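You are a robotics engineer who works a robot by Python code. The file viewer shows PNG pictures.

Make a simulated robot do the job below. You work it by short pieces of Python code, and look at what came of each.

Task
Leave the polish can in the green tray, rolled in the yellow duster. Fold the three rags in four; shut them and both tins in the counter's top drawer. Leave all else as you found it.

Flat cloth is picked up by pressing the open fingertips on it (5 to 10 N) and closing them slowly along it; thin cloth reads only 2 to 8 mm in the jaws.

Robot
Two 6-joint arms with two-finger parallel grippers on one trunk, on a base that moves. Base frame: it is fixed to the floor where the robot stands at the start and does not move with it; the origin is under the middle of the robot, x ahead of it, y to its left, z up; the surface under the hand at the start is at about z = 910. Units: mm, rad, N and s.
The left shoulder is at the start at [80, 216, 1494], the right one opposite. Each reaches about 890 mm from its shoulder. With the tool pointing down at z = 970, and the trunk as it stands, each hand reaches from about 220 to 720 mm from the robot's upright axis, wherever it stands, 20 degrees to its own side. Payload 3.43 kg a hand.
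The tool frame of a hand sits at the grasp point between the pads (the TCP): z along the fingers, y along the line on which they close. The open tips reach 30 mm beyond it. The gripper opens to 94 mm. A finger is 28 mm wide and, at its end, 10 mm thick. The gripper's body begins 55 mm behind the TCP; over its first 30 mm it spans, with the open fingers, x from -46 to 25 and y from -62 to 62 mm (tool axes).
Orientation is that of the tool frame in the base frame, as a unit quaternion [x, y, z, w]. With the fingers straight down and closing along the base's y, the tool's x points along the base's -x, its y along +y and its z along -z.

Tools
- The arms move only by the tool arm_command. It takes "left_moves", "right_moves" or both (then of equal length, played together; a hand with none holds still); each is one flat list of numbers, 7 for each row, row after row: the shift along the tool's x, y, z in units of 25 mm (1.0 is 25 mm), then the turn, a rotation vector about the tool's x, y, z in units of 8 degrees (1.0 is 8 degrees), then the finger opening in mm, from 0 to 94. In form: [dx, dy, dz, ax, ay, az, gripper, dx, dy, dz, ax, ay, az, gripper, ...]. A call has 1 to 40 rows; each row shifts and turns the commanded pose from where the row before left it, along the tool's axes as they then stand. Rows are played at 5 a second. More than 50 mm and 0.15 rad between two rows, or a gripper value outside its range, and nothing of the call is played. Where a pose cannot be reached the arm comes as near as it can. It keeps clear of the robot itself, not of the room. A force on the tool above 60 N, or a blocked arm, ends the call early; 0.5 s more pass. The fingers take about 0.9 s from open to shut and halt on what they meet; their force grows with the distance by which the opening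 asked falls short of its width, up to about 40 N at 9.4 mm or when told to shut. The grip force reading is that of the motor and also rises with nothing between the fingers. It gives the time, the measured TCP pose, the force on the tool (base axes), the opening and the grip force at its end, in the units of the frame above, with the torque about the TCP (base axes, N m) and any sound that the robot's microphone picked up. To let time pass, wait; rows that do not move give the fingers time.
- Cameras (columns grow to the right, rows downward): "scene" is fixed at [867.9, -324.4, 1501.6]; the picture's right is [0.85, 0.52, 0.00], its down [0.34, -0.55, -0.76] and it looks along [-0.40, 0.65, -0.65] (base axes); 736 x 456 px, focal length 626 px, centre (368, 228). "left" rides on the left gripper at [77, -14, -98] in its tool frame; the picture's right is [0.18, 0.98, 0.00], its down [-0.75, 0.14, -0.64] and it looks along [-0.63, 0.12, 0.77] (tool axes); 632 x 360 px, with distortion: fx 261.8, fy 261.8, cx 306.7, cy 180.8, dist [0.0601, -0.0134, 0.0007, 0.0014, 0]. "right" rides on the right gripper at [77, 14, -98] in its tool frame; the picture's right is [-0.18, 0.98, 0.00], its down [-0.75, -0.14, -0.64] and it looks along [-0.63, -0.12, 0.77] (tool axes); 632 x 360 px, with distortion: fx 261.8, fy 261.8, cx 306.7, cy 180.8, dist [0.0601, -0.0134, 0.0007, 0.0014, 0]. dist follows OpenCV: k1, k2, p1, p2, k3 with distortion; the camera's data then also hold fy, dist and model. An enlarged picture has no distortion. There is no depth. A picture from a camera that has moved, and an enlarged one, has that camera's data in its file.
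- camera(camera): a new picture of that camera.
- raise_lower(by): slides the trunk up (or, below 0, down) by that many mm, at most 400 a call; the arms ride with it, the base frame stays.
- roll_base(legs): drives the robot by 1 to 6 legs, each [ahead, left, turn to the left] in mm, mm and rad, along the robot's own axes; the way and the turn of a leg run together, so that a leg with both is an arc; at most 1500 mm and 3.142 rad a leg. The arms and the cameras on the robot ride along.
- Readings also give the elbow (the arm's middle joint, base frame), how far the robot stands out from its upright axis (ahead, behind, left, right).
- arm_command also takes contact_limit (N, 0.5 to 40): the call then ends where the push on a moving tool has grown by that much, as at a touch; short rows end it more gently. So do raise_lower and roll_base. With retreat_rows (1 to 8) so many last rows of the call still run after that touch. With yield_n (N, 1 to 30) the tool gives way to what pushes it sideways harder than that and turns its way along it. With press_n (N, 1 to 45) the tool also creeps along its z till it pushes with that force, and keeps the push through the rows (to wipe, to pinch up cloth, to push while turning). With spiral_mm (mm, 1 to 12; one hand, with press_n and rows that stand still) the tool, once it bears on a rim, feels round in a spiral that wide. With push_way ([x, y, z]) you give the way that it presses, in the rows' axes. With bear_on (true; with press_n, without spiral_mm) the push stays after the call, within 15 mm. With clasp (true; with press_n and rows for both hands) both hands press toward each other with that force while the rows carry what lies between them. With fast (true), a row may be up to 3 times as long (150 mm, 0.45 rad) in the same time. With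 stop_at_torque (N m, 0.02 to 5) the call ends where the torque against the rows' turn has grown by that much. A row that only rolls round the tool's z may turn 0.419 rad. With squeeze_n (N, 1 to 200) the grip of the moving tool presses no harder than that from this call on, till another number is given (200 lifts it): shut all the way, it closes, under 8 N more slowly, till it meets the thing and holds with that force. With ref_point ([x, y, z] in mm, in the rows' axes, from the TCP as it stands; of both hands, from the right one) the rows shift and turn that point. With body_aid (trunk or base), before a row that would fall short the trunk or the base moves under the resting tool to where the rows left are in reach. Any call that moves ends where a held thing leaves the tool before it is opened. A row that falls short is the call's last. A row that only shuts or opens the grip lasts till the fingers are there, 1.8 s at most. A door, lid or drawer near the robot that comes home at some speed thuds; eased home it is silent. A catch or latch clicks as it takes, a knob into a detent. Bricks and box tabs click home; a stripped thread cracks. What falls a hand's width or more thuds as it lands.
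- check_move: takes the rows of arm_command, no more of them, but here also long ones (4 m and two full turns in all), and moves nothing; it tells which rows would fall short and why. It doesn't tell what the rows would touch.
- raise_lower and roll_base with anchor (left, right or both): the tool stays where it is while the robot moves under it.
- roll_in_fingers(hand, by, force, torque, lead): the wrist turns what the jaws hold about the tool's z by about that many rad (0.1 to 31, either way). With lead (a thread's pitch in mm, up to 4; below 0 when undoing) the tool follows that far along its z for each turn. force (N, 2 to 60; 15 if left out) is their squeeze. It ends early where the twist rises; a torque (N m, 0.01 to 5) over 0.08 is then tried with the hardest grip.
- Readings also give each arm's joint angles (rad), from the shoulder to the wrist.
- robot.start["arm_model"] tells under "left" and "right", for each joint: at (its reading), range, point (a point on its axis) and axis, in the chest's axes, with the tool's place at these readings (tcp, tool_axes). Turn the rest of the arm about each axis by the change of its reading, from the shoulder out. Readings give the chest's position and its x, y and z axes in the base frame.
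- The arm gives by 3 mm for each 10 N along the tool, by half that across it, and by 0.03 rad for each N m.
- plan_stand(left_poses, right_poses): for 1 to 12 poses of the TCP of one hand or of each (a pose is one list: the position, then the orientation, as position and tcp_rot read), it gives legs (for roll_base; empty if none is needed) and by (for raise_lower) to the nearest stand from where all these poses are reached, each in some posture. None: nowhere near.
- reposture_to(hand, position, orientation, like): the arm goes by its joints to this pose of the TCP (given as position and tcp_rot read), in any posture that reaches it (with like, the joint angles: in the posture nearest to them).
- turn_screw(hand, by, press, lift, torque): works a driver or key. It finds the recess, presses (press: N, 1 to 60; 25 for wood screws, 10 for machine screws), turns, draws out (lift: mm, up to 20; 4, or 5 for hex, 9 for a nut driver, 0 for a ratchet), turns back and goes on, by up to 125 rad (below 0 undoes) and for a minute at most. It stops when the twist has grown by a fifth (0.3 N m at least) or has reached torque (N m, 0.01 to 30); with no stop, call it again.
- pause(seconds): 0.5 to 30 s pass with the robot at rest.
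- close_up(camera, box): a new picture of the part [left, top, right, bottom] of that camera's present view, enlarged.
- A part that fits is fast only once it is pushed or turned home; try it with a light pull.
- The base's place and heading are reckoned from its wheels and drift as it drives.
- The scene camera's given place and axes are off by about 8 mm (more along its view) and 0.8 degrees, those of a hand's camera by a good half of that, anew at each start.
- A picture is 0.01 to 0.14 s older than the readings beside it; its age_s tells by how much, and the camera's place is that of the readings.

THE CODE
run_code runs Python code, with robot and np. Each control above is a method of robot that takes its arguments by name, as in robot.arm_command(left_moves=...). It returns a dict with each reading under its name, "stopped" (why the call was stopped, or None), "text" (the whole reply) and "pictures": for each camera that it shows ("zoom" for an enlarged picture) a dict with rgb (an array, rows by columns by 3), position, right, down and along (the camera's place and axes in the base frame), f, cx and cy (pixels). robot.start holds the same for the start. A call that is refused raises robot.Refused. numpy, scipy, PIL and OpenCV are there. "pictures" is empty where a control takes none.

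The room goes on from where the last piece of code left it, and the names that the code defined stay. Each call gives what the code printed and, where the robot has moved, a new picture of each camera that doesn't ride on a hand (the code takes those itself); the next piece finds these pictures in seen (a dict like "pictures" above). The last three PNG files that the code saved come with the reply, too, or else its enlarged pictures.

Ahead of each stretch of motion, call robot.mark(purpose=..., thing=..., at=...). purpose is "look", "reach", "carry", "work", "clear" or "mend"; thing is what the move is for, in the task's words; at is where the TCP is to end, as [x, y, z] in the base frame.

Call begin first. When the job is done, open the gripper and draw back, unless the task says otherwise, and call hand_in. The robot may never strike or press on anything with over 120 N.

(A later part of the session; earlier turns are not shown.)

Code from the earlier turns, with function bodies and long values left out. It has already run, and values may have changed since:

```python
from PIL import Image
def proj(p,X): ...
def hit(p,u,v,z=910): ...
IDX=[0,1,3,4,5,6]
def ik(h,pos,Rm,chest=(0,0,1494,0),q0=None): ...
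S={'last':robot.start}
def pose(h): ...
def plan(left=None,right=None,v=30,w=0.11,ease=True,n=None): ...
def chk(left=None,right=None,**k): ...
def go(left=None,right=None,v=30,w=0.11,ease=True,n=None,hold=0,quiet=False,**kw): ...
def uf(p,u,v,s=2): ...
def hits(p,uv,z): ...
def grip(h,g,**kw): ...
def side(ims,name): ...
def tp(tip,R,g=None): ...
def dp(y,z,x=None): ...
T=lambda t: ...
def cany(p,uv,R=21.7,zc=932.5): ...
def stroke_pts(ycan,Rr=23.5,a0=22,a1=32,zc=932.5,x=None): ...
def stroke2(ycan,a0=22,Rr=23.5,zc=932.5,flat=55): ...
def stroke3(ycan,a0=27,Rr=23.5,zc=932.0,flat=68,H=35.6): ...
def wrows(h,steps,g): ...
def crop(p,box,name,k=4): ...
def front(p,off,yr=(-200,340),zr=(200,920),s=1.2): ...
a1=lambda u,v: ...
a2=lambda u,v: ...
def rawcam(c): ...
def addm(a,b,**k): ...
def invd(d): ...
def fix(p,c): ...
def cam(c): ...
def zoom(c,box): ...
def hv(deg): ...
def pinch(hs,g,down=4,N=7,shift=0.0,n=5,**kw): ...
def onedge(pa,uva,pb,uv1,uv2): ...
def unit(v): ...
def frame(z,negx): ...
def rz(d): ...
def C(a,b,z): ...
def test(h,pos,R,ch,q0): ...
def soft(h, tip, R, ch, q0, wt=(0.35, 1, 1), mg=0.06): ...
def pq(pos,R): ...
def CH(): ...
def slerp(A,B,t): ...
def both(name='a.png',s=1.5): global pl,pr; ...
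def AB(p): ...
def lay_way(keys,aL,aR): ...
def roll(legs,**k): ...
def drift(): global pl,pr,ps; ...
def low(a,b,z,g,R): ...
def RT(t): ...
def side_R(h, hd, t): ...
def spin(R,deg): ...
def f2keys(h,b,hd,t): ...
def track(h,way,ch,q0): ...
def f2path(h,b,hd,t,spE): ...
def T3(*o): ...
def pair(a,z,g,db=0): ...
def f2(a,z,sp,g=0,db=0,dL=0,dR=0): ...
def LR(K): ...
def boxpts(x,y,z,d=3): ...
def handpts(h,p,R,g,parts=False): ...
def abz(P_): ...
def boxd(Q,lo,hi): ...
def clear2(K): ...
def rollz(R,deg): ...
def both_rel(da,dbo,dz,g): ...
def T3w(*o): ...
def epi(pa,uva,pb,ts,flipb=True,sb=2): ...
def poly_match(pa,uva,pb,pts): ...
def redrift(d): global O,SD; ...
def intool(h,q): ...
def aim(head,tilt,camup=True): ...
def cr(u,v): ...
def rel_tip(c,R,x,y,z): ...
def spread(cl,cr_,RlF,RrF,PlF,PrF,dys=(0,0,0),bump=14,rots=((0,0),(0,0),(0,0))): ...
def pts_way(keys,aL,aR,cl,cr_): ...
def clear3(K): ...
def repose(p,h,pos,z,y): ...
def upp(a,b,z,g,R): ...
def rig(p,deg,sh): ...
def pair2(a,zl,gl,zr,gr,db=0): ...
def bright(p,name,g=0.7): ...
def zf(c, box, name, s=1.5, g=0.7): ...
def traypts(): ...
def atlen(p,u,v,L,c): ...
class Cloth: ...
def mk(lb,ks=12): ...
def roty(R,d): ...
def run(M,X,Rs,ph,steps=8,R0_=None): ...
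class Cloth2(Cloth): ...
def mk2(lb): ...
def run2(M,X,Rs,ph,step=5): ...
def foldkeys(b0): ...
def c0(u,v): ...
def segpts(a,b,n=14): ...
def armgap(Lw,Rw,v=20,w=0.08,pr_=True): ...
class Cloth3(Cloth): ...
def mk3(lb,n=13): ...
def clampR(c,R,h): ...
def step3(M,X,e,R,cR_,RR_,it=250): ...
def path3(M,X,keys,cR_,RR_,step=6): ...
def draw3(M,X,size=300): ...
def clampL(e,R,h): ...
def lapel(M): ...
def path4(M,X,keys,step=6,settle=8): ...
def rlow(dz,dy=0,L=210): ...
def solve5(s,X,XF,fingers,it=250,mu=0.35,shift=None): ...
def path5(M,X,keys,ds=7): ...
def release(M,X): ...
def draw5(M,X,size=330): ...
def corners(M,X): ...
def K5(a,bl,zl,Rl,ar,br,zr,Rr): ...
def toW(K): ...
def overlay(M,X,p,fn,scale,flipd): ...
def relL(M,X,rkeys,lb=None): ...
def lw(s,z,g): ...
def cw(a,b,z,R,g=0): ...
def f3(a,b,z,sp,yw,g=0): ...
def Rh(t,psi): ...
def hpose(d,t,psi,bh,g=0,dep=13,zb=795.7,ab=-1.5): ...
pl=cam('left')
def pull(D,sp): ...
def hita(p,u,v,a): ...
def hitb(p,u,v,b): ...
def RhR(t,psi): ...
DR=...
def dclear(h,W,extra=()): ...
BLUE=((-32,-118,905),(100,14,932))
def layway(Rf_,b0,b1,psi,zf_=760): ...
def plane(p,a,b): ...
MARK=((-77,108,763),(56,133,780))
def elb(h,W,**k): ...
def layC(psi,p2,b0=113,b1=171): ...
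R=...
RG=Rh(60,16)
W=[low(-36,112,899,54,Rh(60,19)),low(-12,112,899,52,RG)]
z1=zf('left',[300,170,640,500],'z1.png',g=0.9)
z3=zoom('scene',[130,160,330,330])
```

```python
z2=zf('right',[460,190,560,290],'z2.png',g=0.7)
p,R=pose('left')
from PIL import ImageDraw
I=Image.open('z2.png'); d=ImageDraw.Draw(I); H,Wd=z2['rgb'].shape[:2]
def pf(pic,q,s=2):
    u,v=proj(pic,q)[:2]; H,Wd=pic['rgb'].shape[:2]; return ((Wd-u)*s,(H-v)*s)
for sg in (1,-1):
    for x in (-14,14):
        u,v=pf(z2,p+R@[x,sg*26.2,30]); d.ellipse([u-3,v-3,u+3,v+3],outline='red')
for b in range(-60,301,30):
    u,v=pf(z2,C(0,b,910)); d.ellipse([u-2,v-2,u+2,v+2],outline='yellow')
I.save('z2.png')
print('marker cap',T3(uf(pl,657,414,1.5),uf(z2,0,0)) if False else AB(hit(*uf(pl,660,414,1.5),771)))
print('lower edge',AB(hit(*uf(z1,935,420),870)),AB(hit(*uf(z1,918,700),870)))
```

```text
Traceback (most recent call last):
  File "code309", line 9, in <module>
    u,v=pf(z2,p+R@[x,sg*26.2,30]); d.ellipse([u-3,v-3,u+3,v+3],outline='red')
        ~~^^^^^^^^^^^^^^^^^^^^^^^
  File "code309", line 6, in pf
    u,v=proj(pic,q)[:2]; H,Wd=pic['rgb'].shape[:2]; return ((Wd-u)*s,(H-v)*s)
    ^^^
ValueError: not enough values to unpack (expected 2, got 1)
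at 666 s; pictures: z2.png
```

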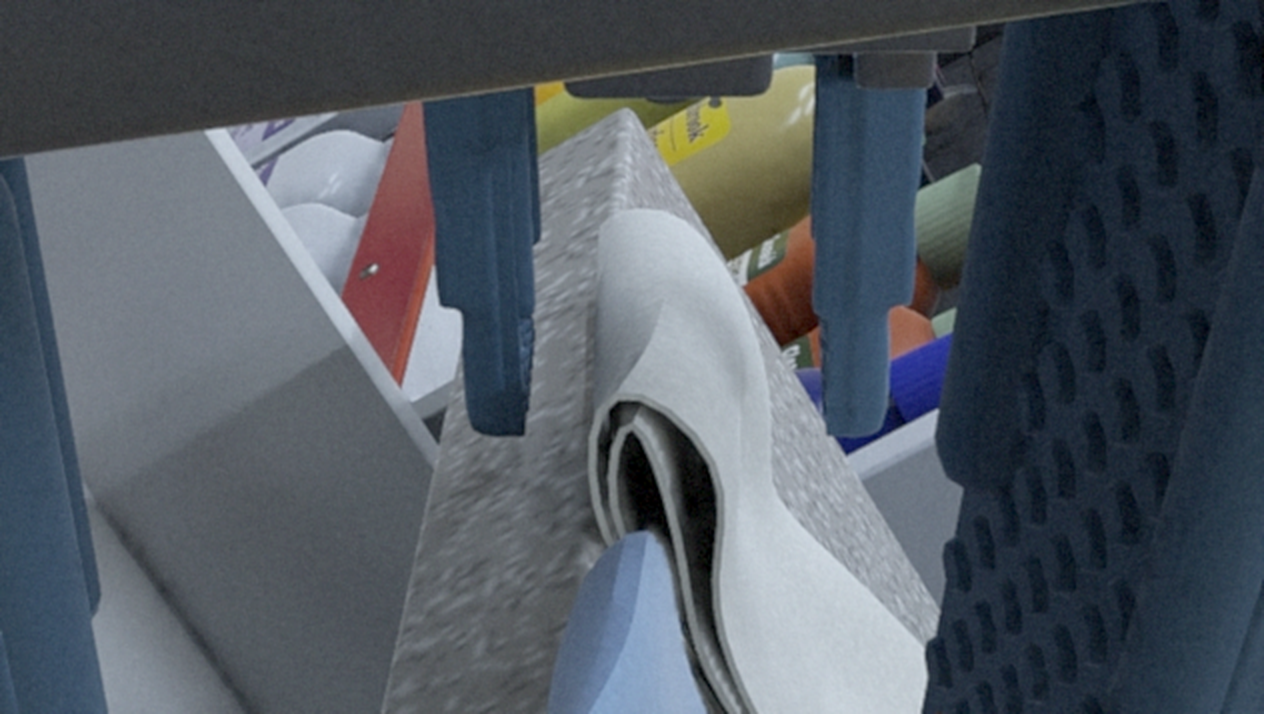

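```python
def pf(pic,q,s=2):
    u,v=np.ravel(proj(pic,q))[:2]; H,Wd=pic['rgb'].shape[:2]; return ((Wd-u)*s,(H-v)*s)
I=Image.open('z2.png'); d=ImageDraw.Draw(I)
for sg in (1,-1):
    for x in (-14,14):
        u,v=pf(z2,p+R@[x,sg*26.2,30]); d.ellipse([u-3,v-3,u+3,v+3],outline='red')
for b in (299,176,126,112,98,53,15):
    for z in (910,870):
        u,v=pf(z2,C(0,b,z)); d.ellipse([u-3,v-3,u+3,v+3],outline='yellow'); d.text((u+5,v-5),str(b),fill='yellow')
I.save('z2.png')
print('marker cap',AB(hit(*uf(pl,660,414,1.5),771)))
print('lower edge',AB(hit(*uf(z1,935,420),870)),AB(hit(*uf(z1,918,700),870)))
```

```text
marker cap [ 58.4 115.  771. ]
lower edge [ -3.5 111.8 870. ] [ -3.7 159.2 870. ]
at 666 s; pictures: z2.png
```

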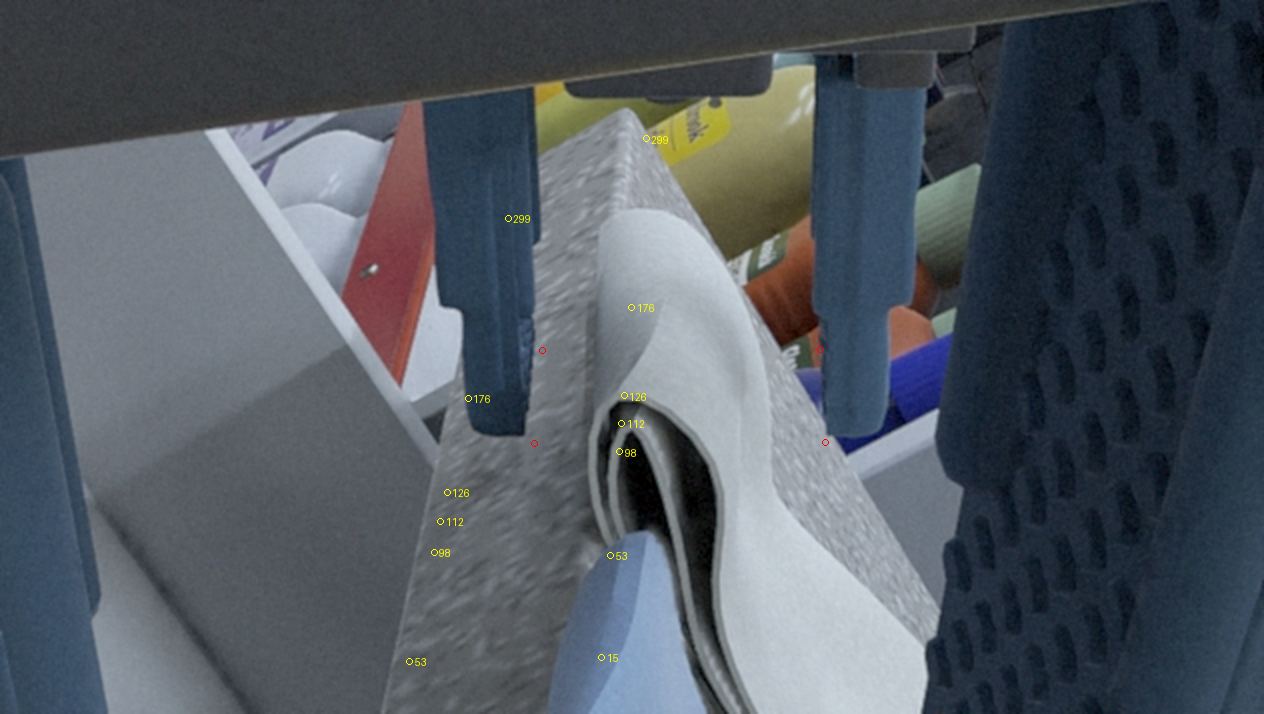

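```python
RG=Rh(62,16)
W=[low(-10.5,112,903,22,RG),low(-9.5,112,913,0,RG)]
robot.mark(purpose='reach',thing='folded grey rag',at=[float(x) for x in W[-1][0]])
r=go(left=W,n=7,ease=False,hold=2)
z2=zf('right',[460,190,560,290],'z2.png',g=0.7)
z1=zf('left',[300,170,640,500],'z1.png',g=0.9)
z3=zoom('scene',[130,160,330,330]); Image.fromarray(z3['rgb']).resize((z3['rgb'].shape[1]*2,z3['rgb'].shape[0]*2),Image.LANCZOS).save('z3.png')
```

```text
left miss [1.  0.6 2.5] ang 0.9
t 667.5 stopped: None chest [-124.4, -234.1, 1504.7]
  left [332.7, 105.3, 929.5] z [0.84, 0.33, -0.44] y [0.46, 0.03, 0.89] F [2.6, 2.4, 5.2] open 6.5 gf 32.1
  right [277.8, -264.1, 989.9] z [0.72, 0.48, -0.5] y [-0.42, -0.28, -0.87] F [2.3, -3.0, -1.9] open 45.4 gf 0.1
   left_mean force [2.59, 2.57, 5.22]
   right_mean force [2.3, -3.03, -1.95]
   left joints allow a turn about the tool's z of [1.92, -4.189]
   stops so far 2
at 668 s; pictures: scene, z2.png, z1.png, z3.png
```

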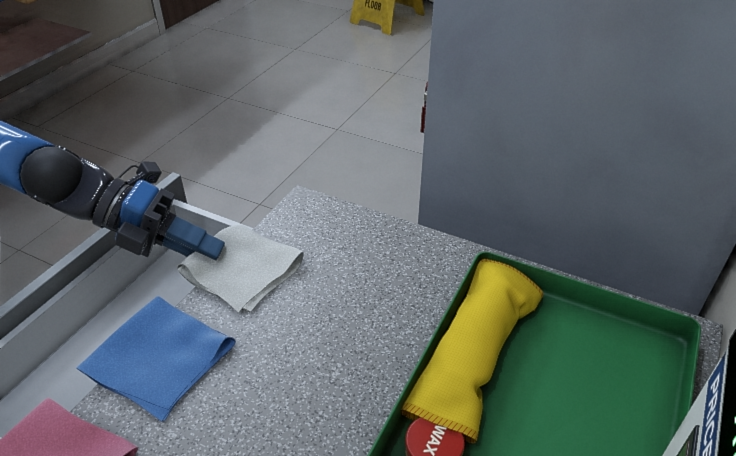

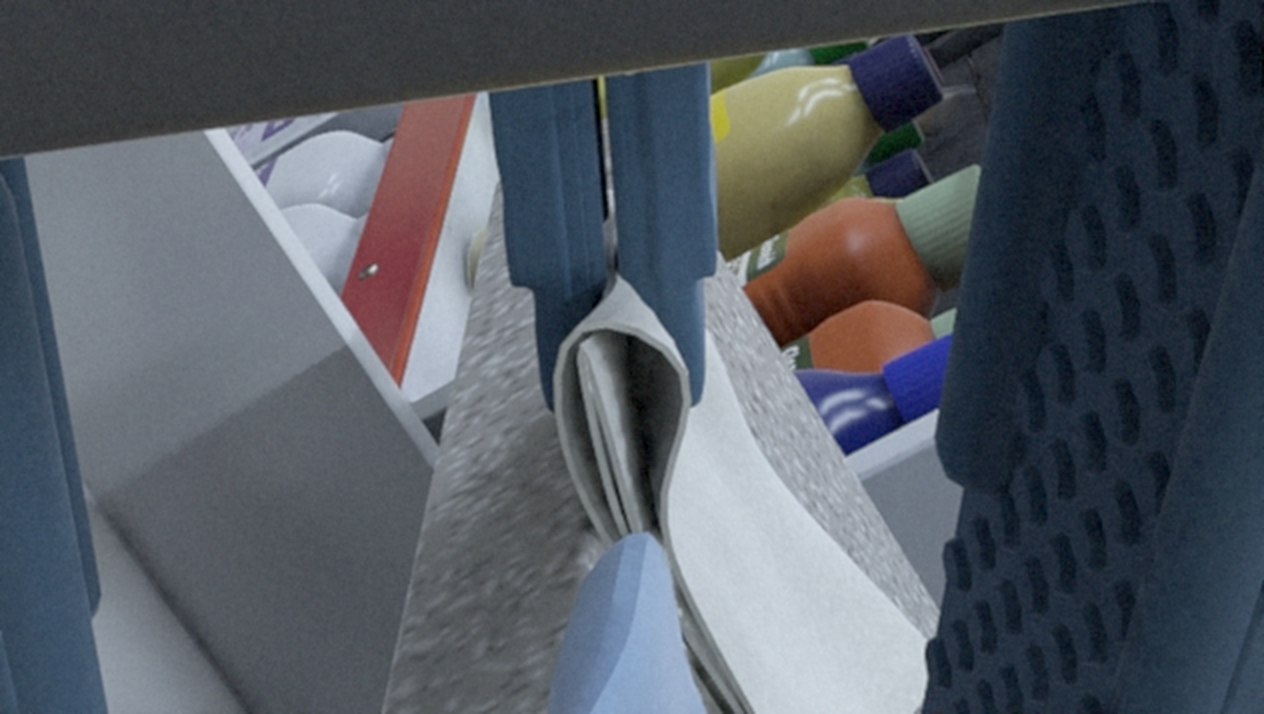

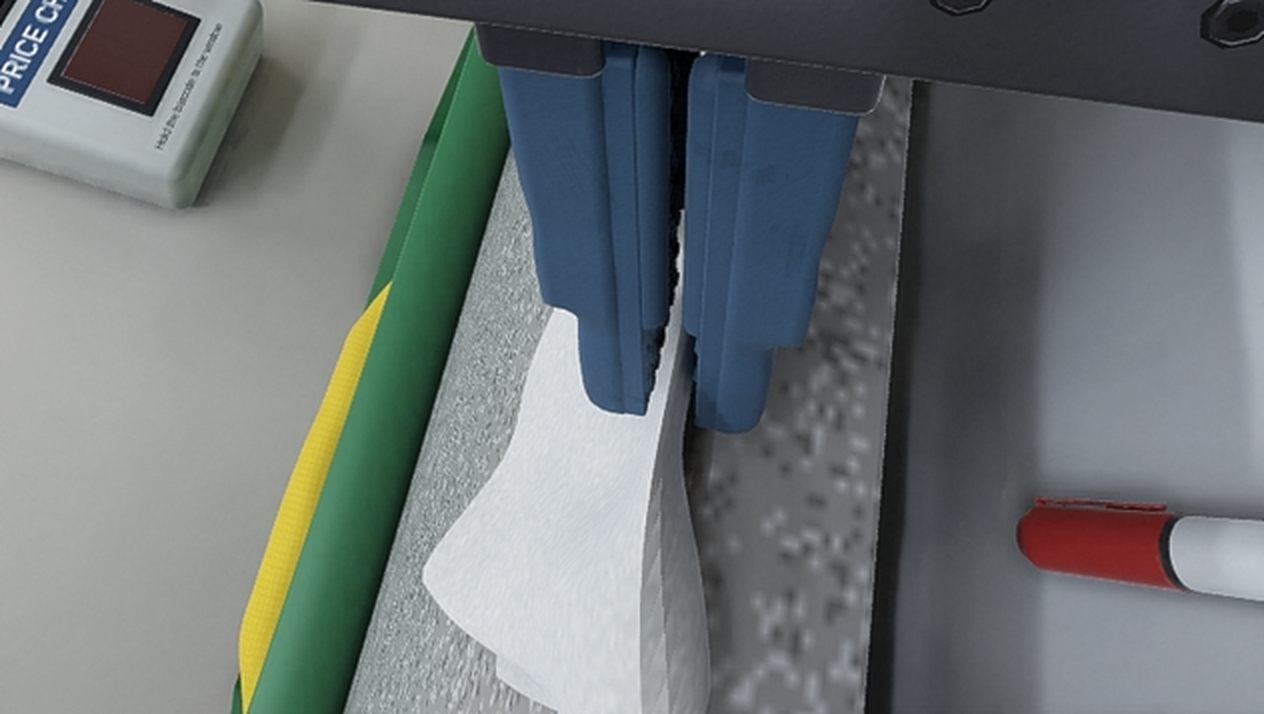

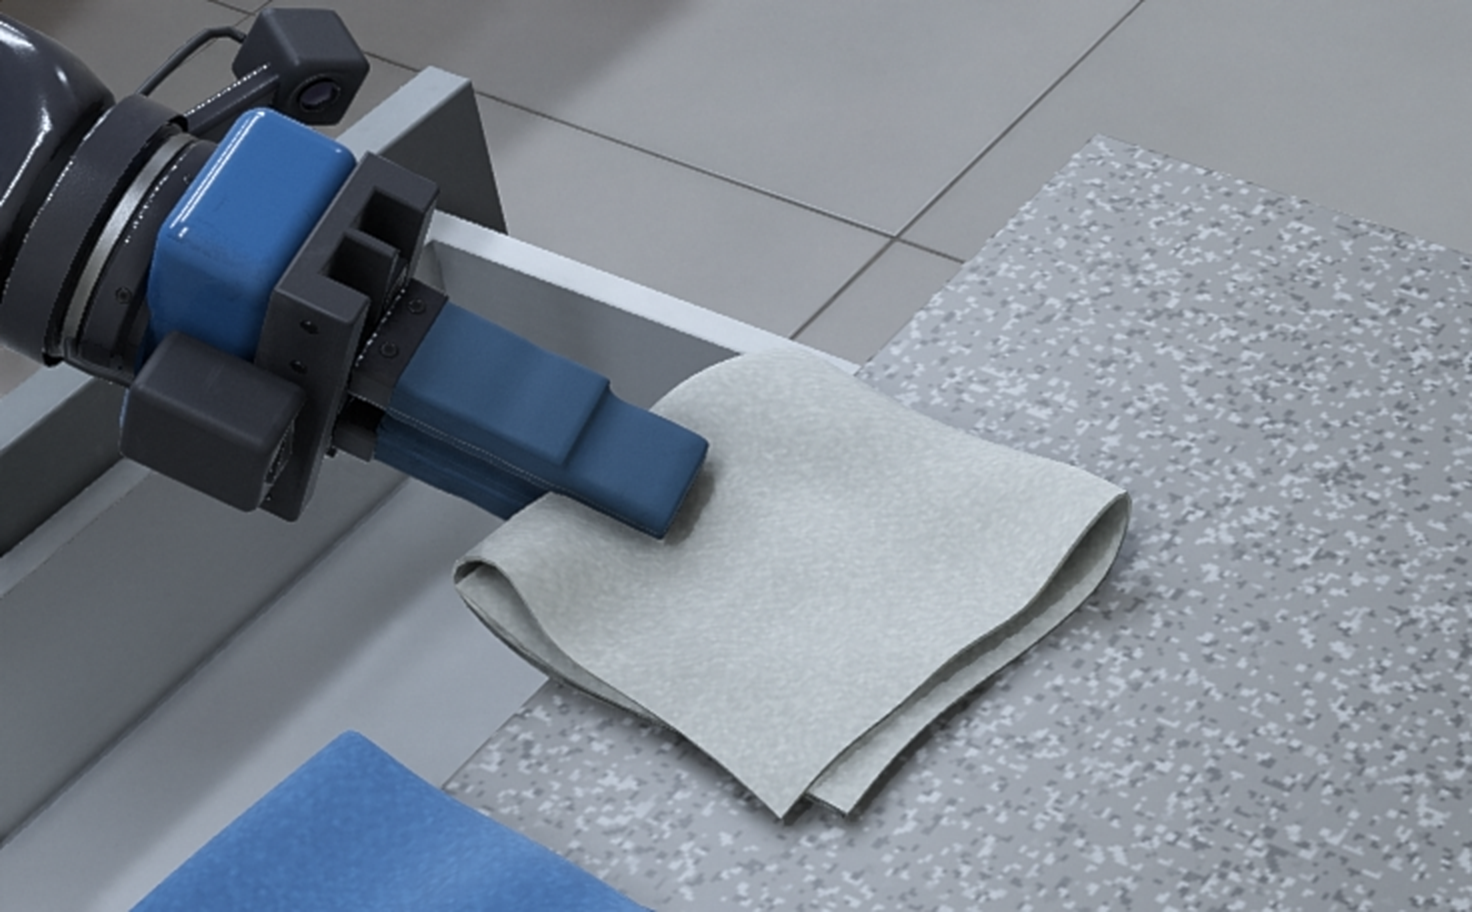

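```python
LC=layC(16,26)
robot.mark(purpose='carry',thing='folded grey rag',at=[float(x) for x in LC[-1][0]])
r=go(left=LC[:2],v=16,w=0.08)
z2=zf('right',[430,170,600,340],'z2.png',g=0.7)
pl=cam('left'); bright(pl,'z1.png',0.9)
z3=zoom('scene',[100,120,340,330]); Image.fromarray(z3['rgb']).resize((z3['rgb'].shape[1]*2,z3['rgb'].shape[0]*2),Image.LANCZOS).save('z3.png')
```

```text
left miss [-0.4 -1.  -2.4] ang 0.7
t 669.3 stopped: None chest [-124.2, -233.7, 1504.6]
  left [292.4, 102.1, 996.3] z [0.59, 0.42, -0.69] y [0.75, 0.05, 0.66] F [2.4, 2.0, -0.2] open 6.3 gf 31.6
  right [277.9, -263.9, 989.9] z [0.72, 0.48, -0.5] y [-0.42, -0.28, -0.87] F [2.2, -3.1, -2.0] open 45.4 gf 0.0
   left joints allow a turn about the tool's z of [1.571, -4.363]
   stops so far 2
at 669 s; pictures: scene, z2.png, z1.png, z3.png
```

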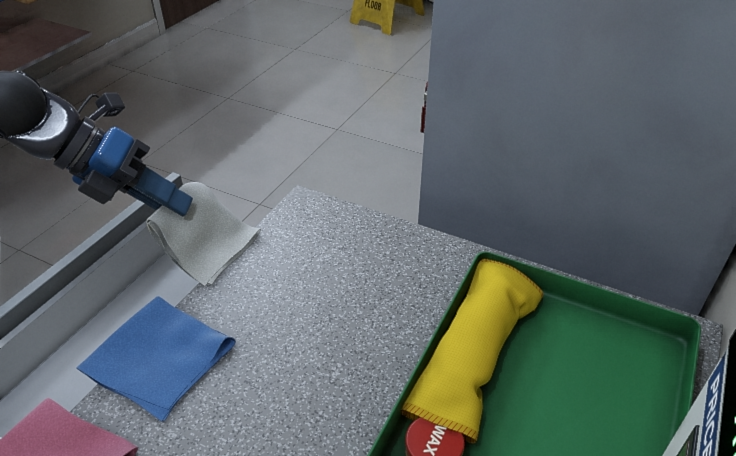

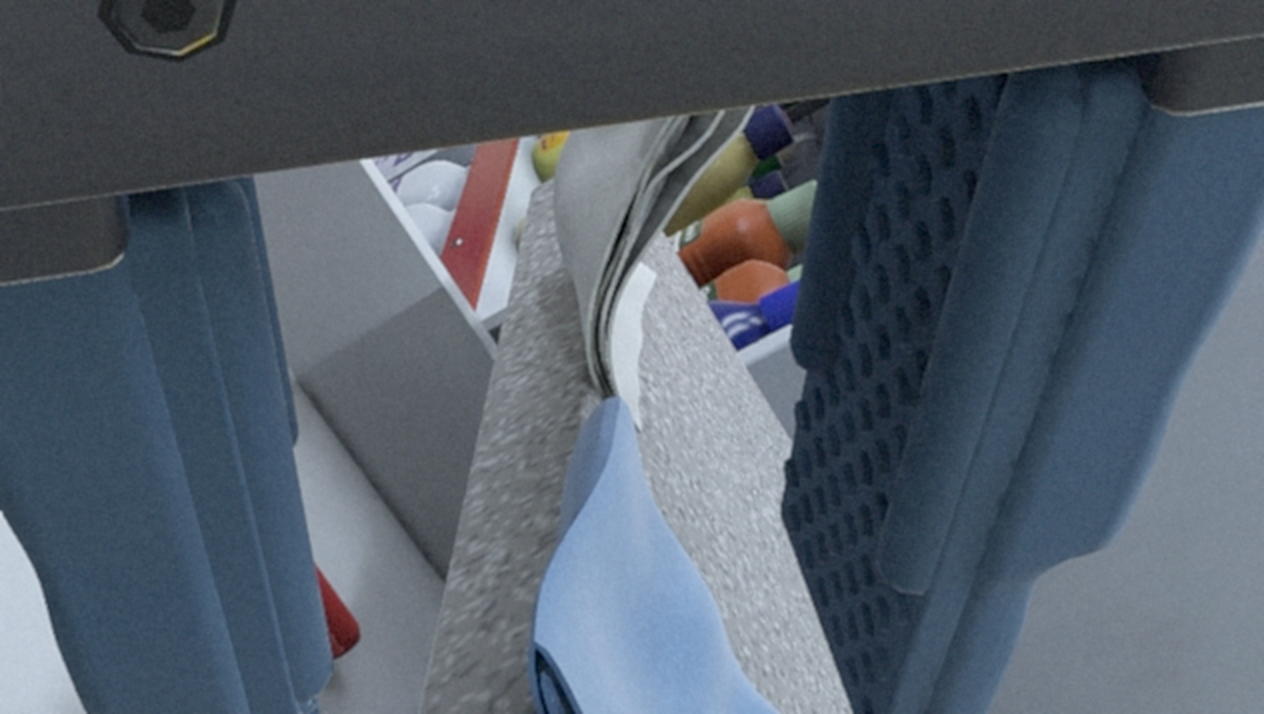

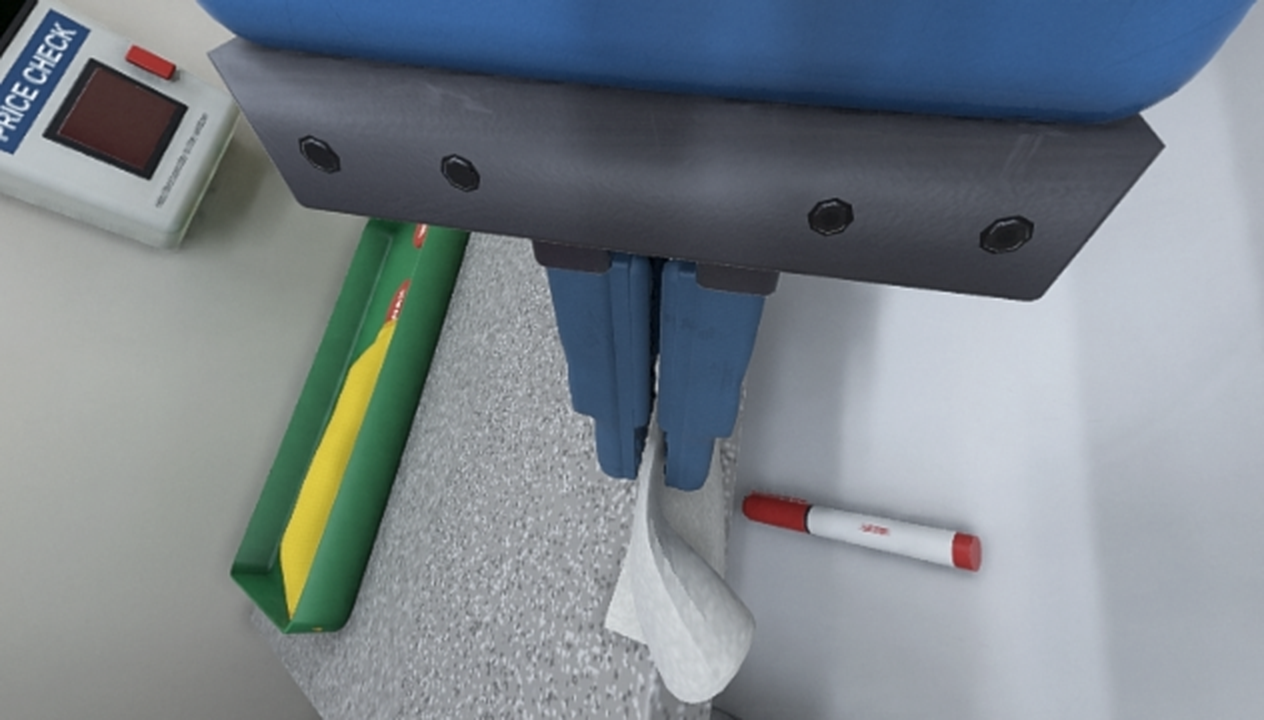

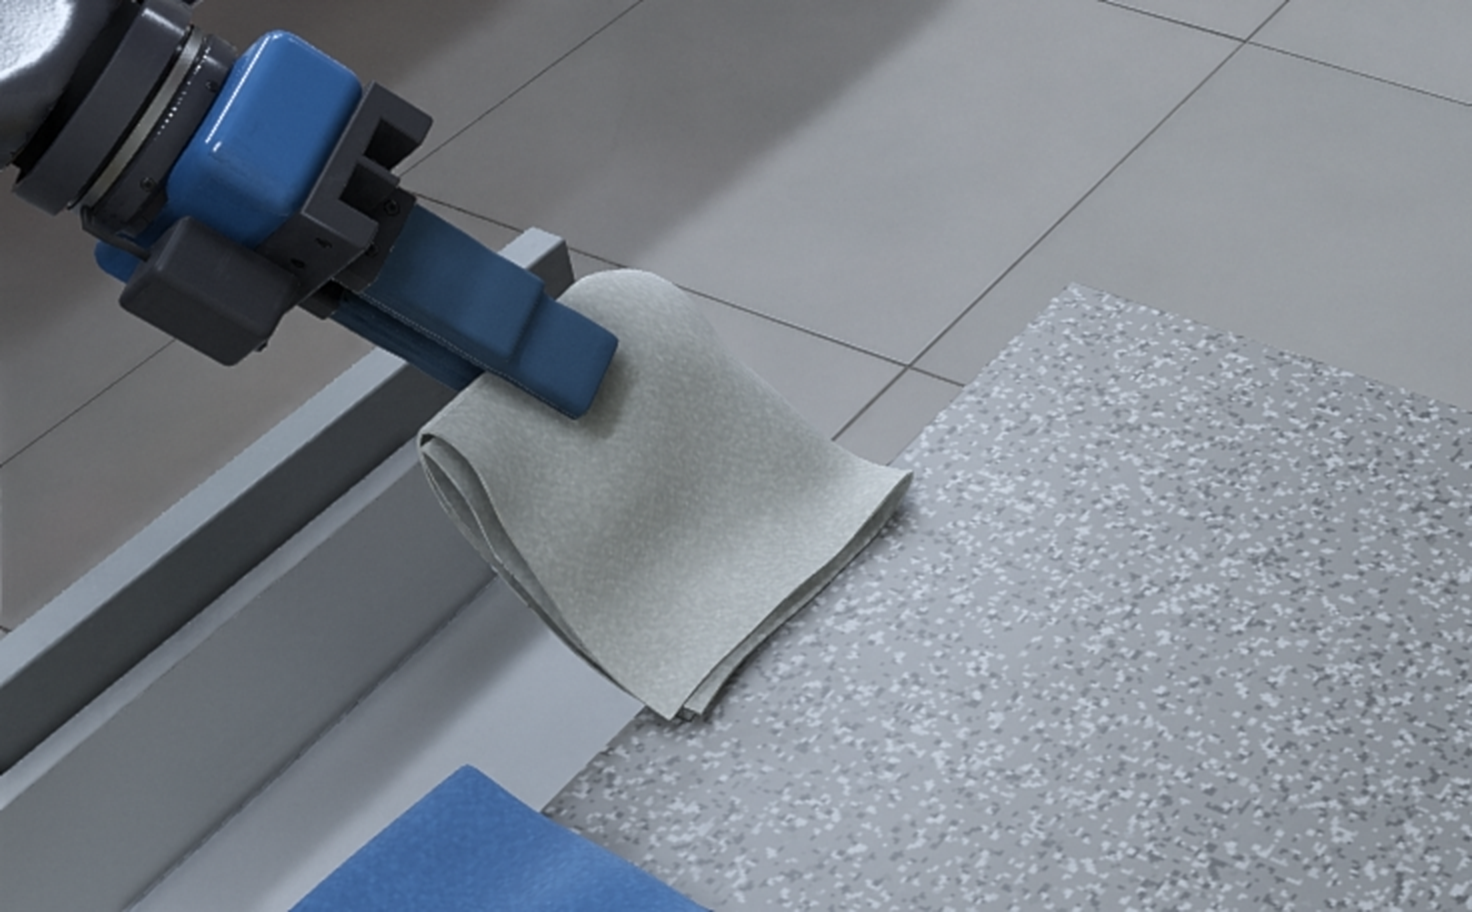

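```python
W=LC[2:4]+[tp(C(-97,169,895),Rh(10,16),0)]
r=go(left=W,v=20,w=0.08)
z2=zf('right',[130,130,560,420],'z2.png',g=0.7)
pl=cam('left'); bright(pl,'z1.png',0.9)
z3=zoom('scene',[100,120,340,330]); Image.fromarray(z3['rgb']).resize((z3['rgb'].shape[1]*2,z3['rgb'].shape[0]*2),Image.LANCZOS).save('z3.png')
```

```text
left miss [-0.1 -0.2 -0.9] ang 0.3
t 671.9 stopped: None chest [-123.8, -233.6, 1504.7]
  left [260.6, 156.8, 922.5] z [0.14, 0.29, -0.95] y [0.98, 0.07, 0.17] F [0.3, 1.3, 0.3] open 6.3 gf 31.2
  right [278.1, -263.8, 989.8] z [0.72, 0.48, -0.5] y [-0.42, -0.28, -0.87] F [2.3, -3.1, -1.9] open 45.4 gf 0.1
   left joints allow a turn about the tool's z of [1.047, -4.712]
   stops so far 2
at 673 s; pictures: scene, z2.png, z1.png, z3.png
```

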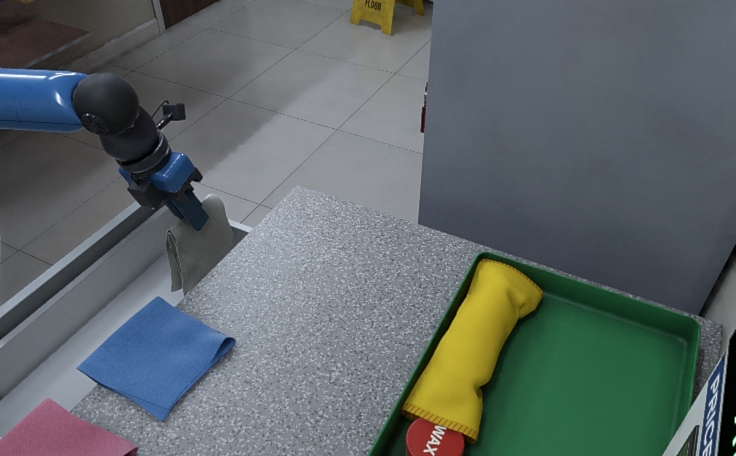

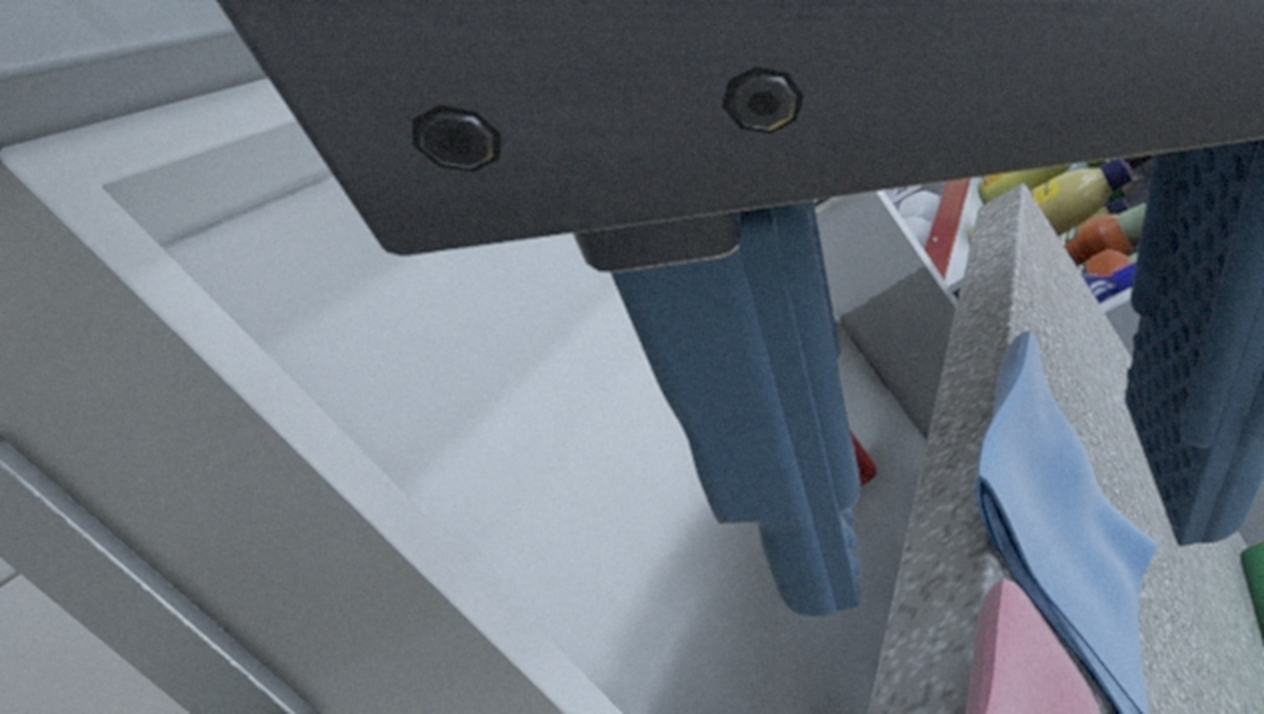

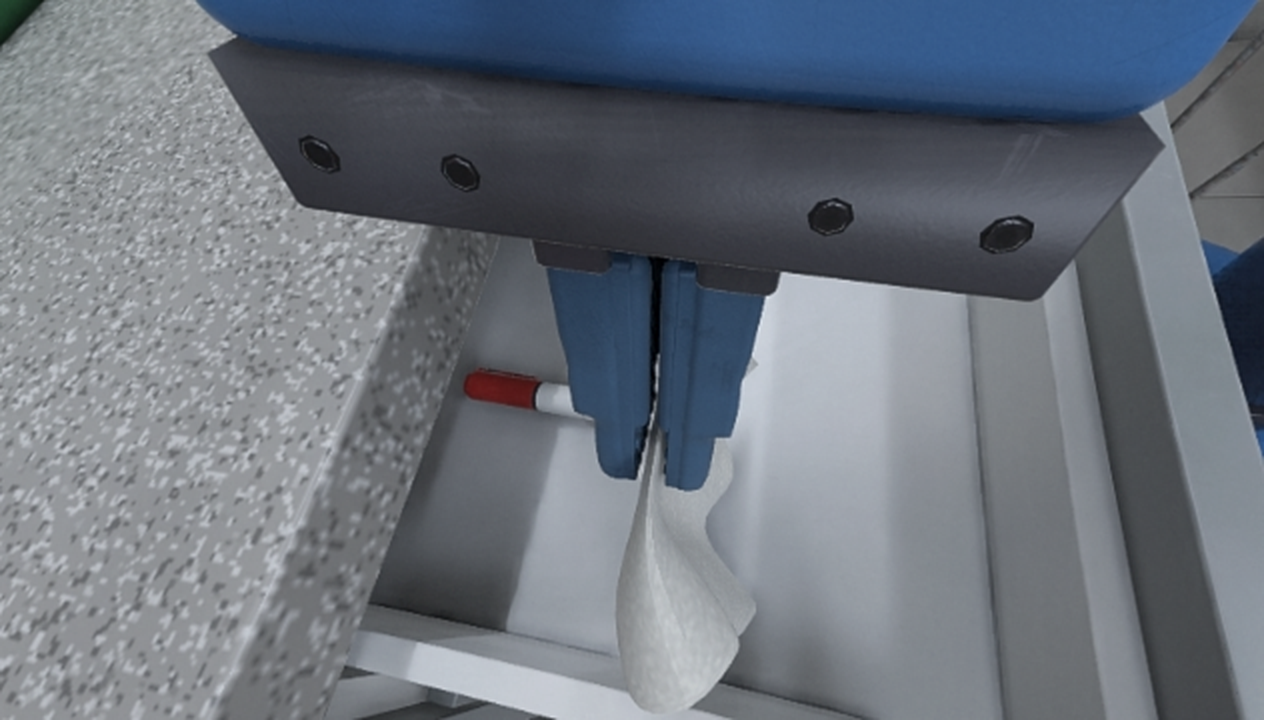

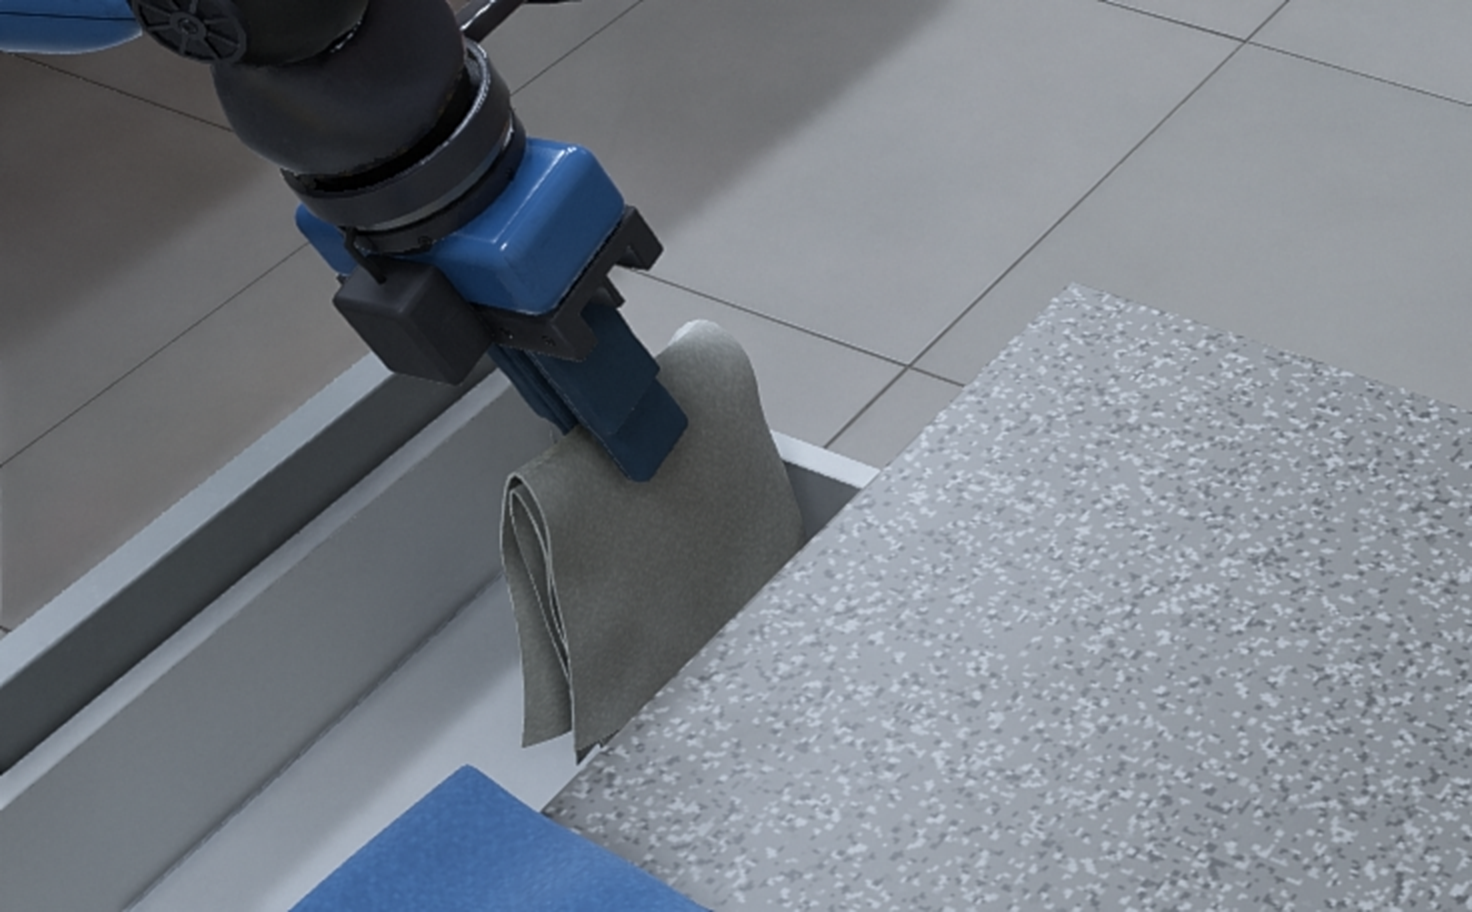

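```python
print('bottom layer R corner',T3((z3,525/2,745/2),uf(pl,757,365)))
print('nose left',T3((z3,705/2,325/2),uf(pl,650,690)))
for z in (780,790,800):
    print(z,'L corner',AB(hit(*uf(pl,755,610),z)),'R top corner',AB(hit(z3,578/2,762/2,z)))
print('left wall foot',AB(hit(*uf(pl,510,632),763)),AB(hit(*uf(pl,800,705),763)),'front wall foot',AB(hit(*uf(pl,968,300),763)),AB(hit(*uf(pl,1000,700),763)))
print('front wall top in',AB(hit(*uf(pl,1045,300),833)),AB(hit(*uf(pl,1107,700),833)),'panel top in',AB(hit(*uf(pl,1122,205),865)),AB(hit(*uf(pl,1245,700),865)))
print('marker cap',AB(hit(*uf(pl,468,383),771)))
print('right wall: top inner corner',AB(hit(*uf(z2,105,186),833)),AB(hit(*uf(z2,610,705),833)),'front foot',AB(hit(*uf(z2,168,246),763)),AB(hit(*uf(z2,326,178),763)))
z1=zf('left',[400,250,680,540],'z1.png',g=0.9)
```

```text
bottom layer R corner ([-112.4, 101.7, 798.8], [2.3, 2.3])
nose left ([-107.3, 226.5, 902.7], [0.2, 0.2])
780 L corner [-123.3  206.6  780. ] R top corner [-103.   117.1  780. ]
790 L corner [-123.7  206.6  790. ] R top corner [-95.2 110.8 790. ]
800 L corner [-124.1  206.6  800. ] R top corner [-87.4 104.4 800. ]
left wall foot [ -7.2 238.1 763. ] [-144.2  238.   763. ] front wall foot [-216.2   36.   763. ] [-217.8  218.6  763. ]
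front wall top in [-220.3   78.6  833. ] [-222.1  209.2  833. ] panel top in [-230.8   60.8  865. ] [-234.2  202.5  865. ]
marker cap [ 58.5 115.4 771. ]
right wall: top inner corner [-215.2 -195.6  833. ] [ -56.6 -194.9  833. ] front foot [-214.3 -128.7  763. ] [-215.7  -60.4  763. ]
at 674 s; pictures: z1.png
```

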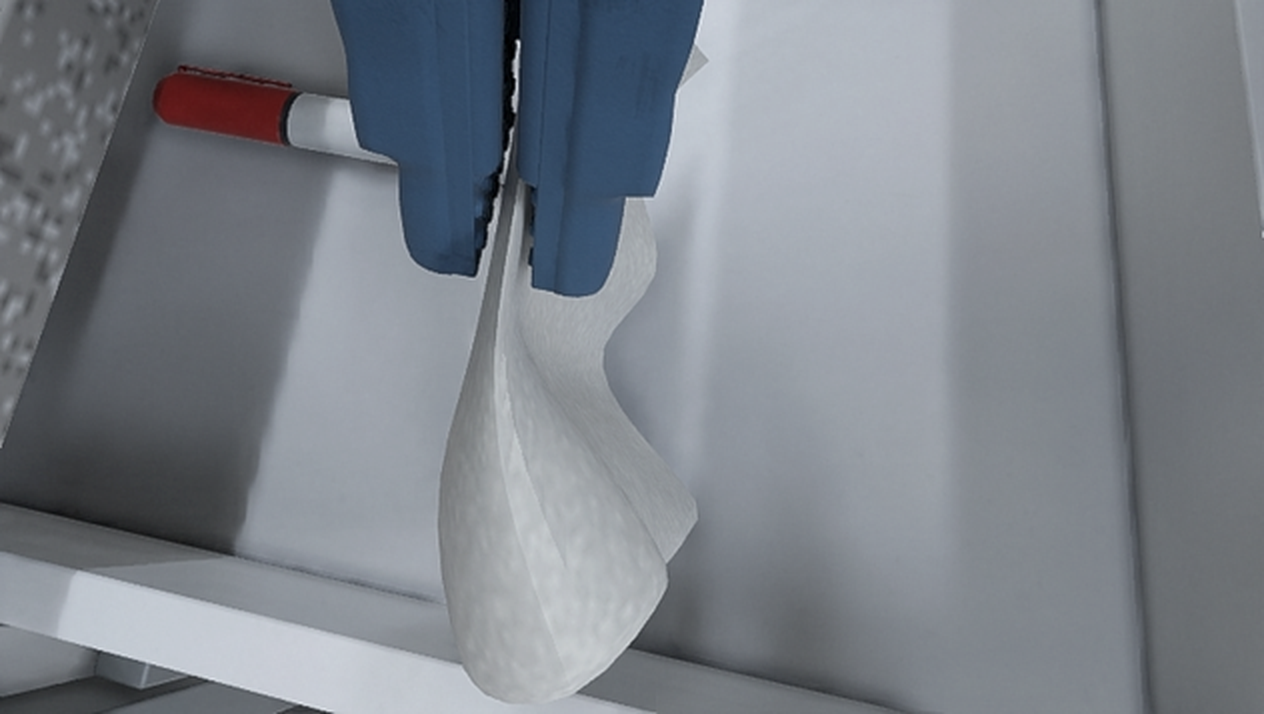

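```python
DR[0]=((-252,-235,720),(-230,283,866)); DR[1]=((-232,-207,740),(-216,255,835)); DR[3]=((-232,-207,740),(40,-192,835)); DR[2]=((-232,238,740),(40,255,835))
W=[tp(C(-72,171,879),Rh(12,22),0),tp(C(-70,171,865),Rh(12,23),0),tp(C(-92,171,860),Rh(10,23),0),tp(C(-122,171,855),Rh(7,23),0)]
W2=[tp(C(-152,171,826),Rh(0,23),0),tp(C(-179,171,792),Rh(-12,23),0)]
r=chk(left=W+W2,v=12,w=0.06); dclear('left',W+W2,[MARK])
r=go(left=W,v=11,w=0.06)
pl=cam('left'); bright(pl,'z1.png',0.9)
z3=zoom('scene',[100,150,300,330]); Image.fromarray(z3['rgb']).resize((z3['rgb'].shape[1]*2,z3['rgb'].shape[0]*2),Image.LANCZOS).save('z3.png')
```

```text
17 rows: every row is in reach
left [-72. 171. 879.] {'panel': 107, 'front': 121, 'Lw': 72, 'Rw': 304, 'floor': 109, 'slab': 56, 'rail': 98} [95]
left [-70. 171. 865.] {'panel': 100, 'front': 110, 'Lw': 64, 'Rw': 297, 'floor': 95, 'slab': 42, 'rail': 94} [82]
left [-92. 171. 860.] {'panel': 82, 'front': 96, 'Lw': 61, 'Rw': 296, 'floor': 90, 'slab': 51, 'rail': 105} [80]
left [-122.  171.  855.] {'panel': 62, 'front': 82, 'Lw': 59, 'Rw': 294, 'floor': 85, 'slab': 72, 'rail': 122} [83]
left [-152.  171.  826.] {'panel': 33, 'front': 47, 'Lw': 54, 'Rw': 285, 'floor': 58, 'slab': 90, 'rail': 129} [81]
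left [-179.  171.  792.] {'panel': 7, 'front': 23, 'Lw': 54, 'Rw': 268, 'floor': 22, 'slab': 89, 'rail': 133} [71]
left miss [-0.1  0.4  0.4] ang 0.5
t 676.3 stopped: None chest [-124.3, -233.7, 1504.7]
  left [237.4, 154.4, 882.8] z [0.09, 0.39, -0.91] y [0.99, 0.06, 0.13] F [2.5, 1.7, 0.8] open 6.3 gf 31.6
  right [277.8, -263.9, 990.0] z [0.72, 0.48, -0.5] y [-0.42, -0.28, -0.87] F [2.5, -4.1, -2.4] open 45.4 gf 0.1
   left joints allow a turn about the tool's z of [1.222, -4.712]
   stops so far 2
at 677 s; pictures: scene, z1.png, z3.png
```

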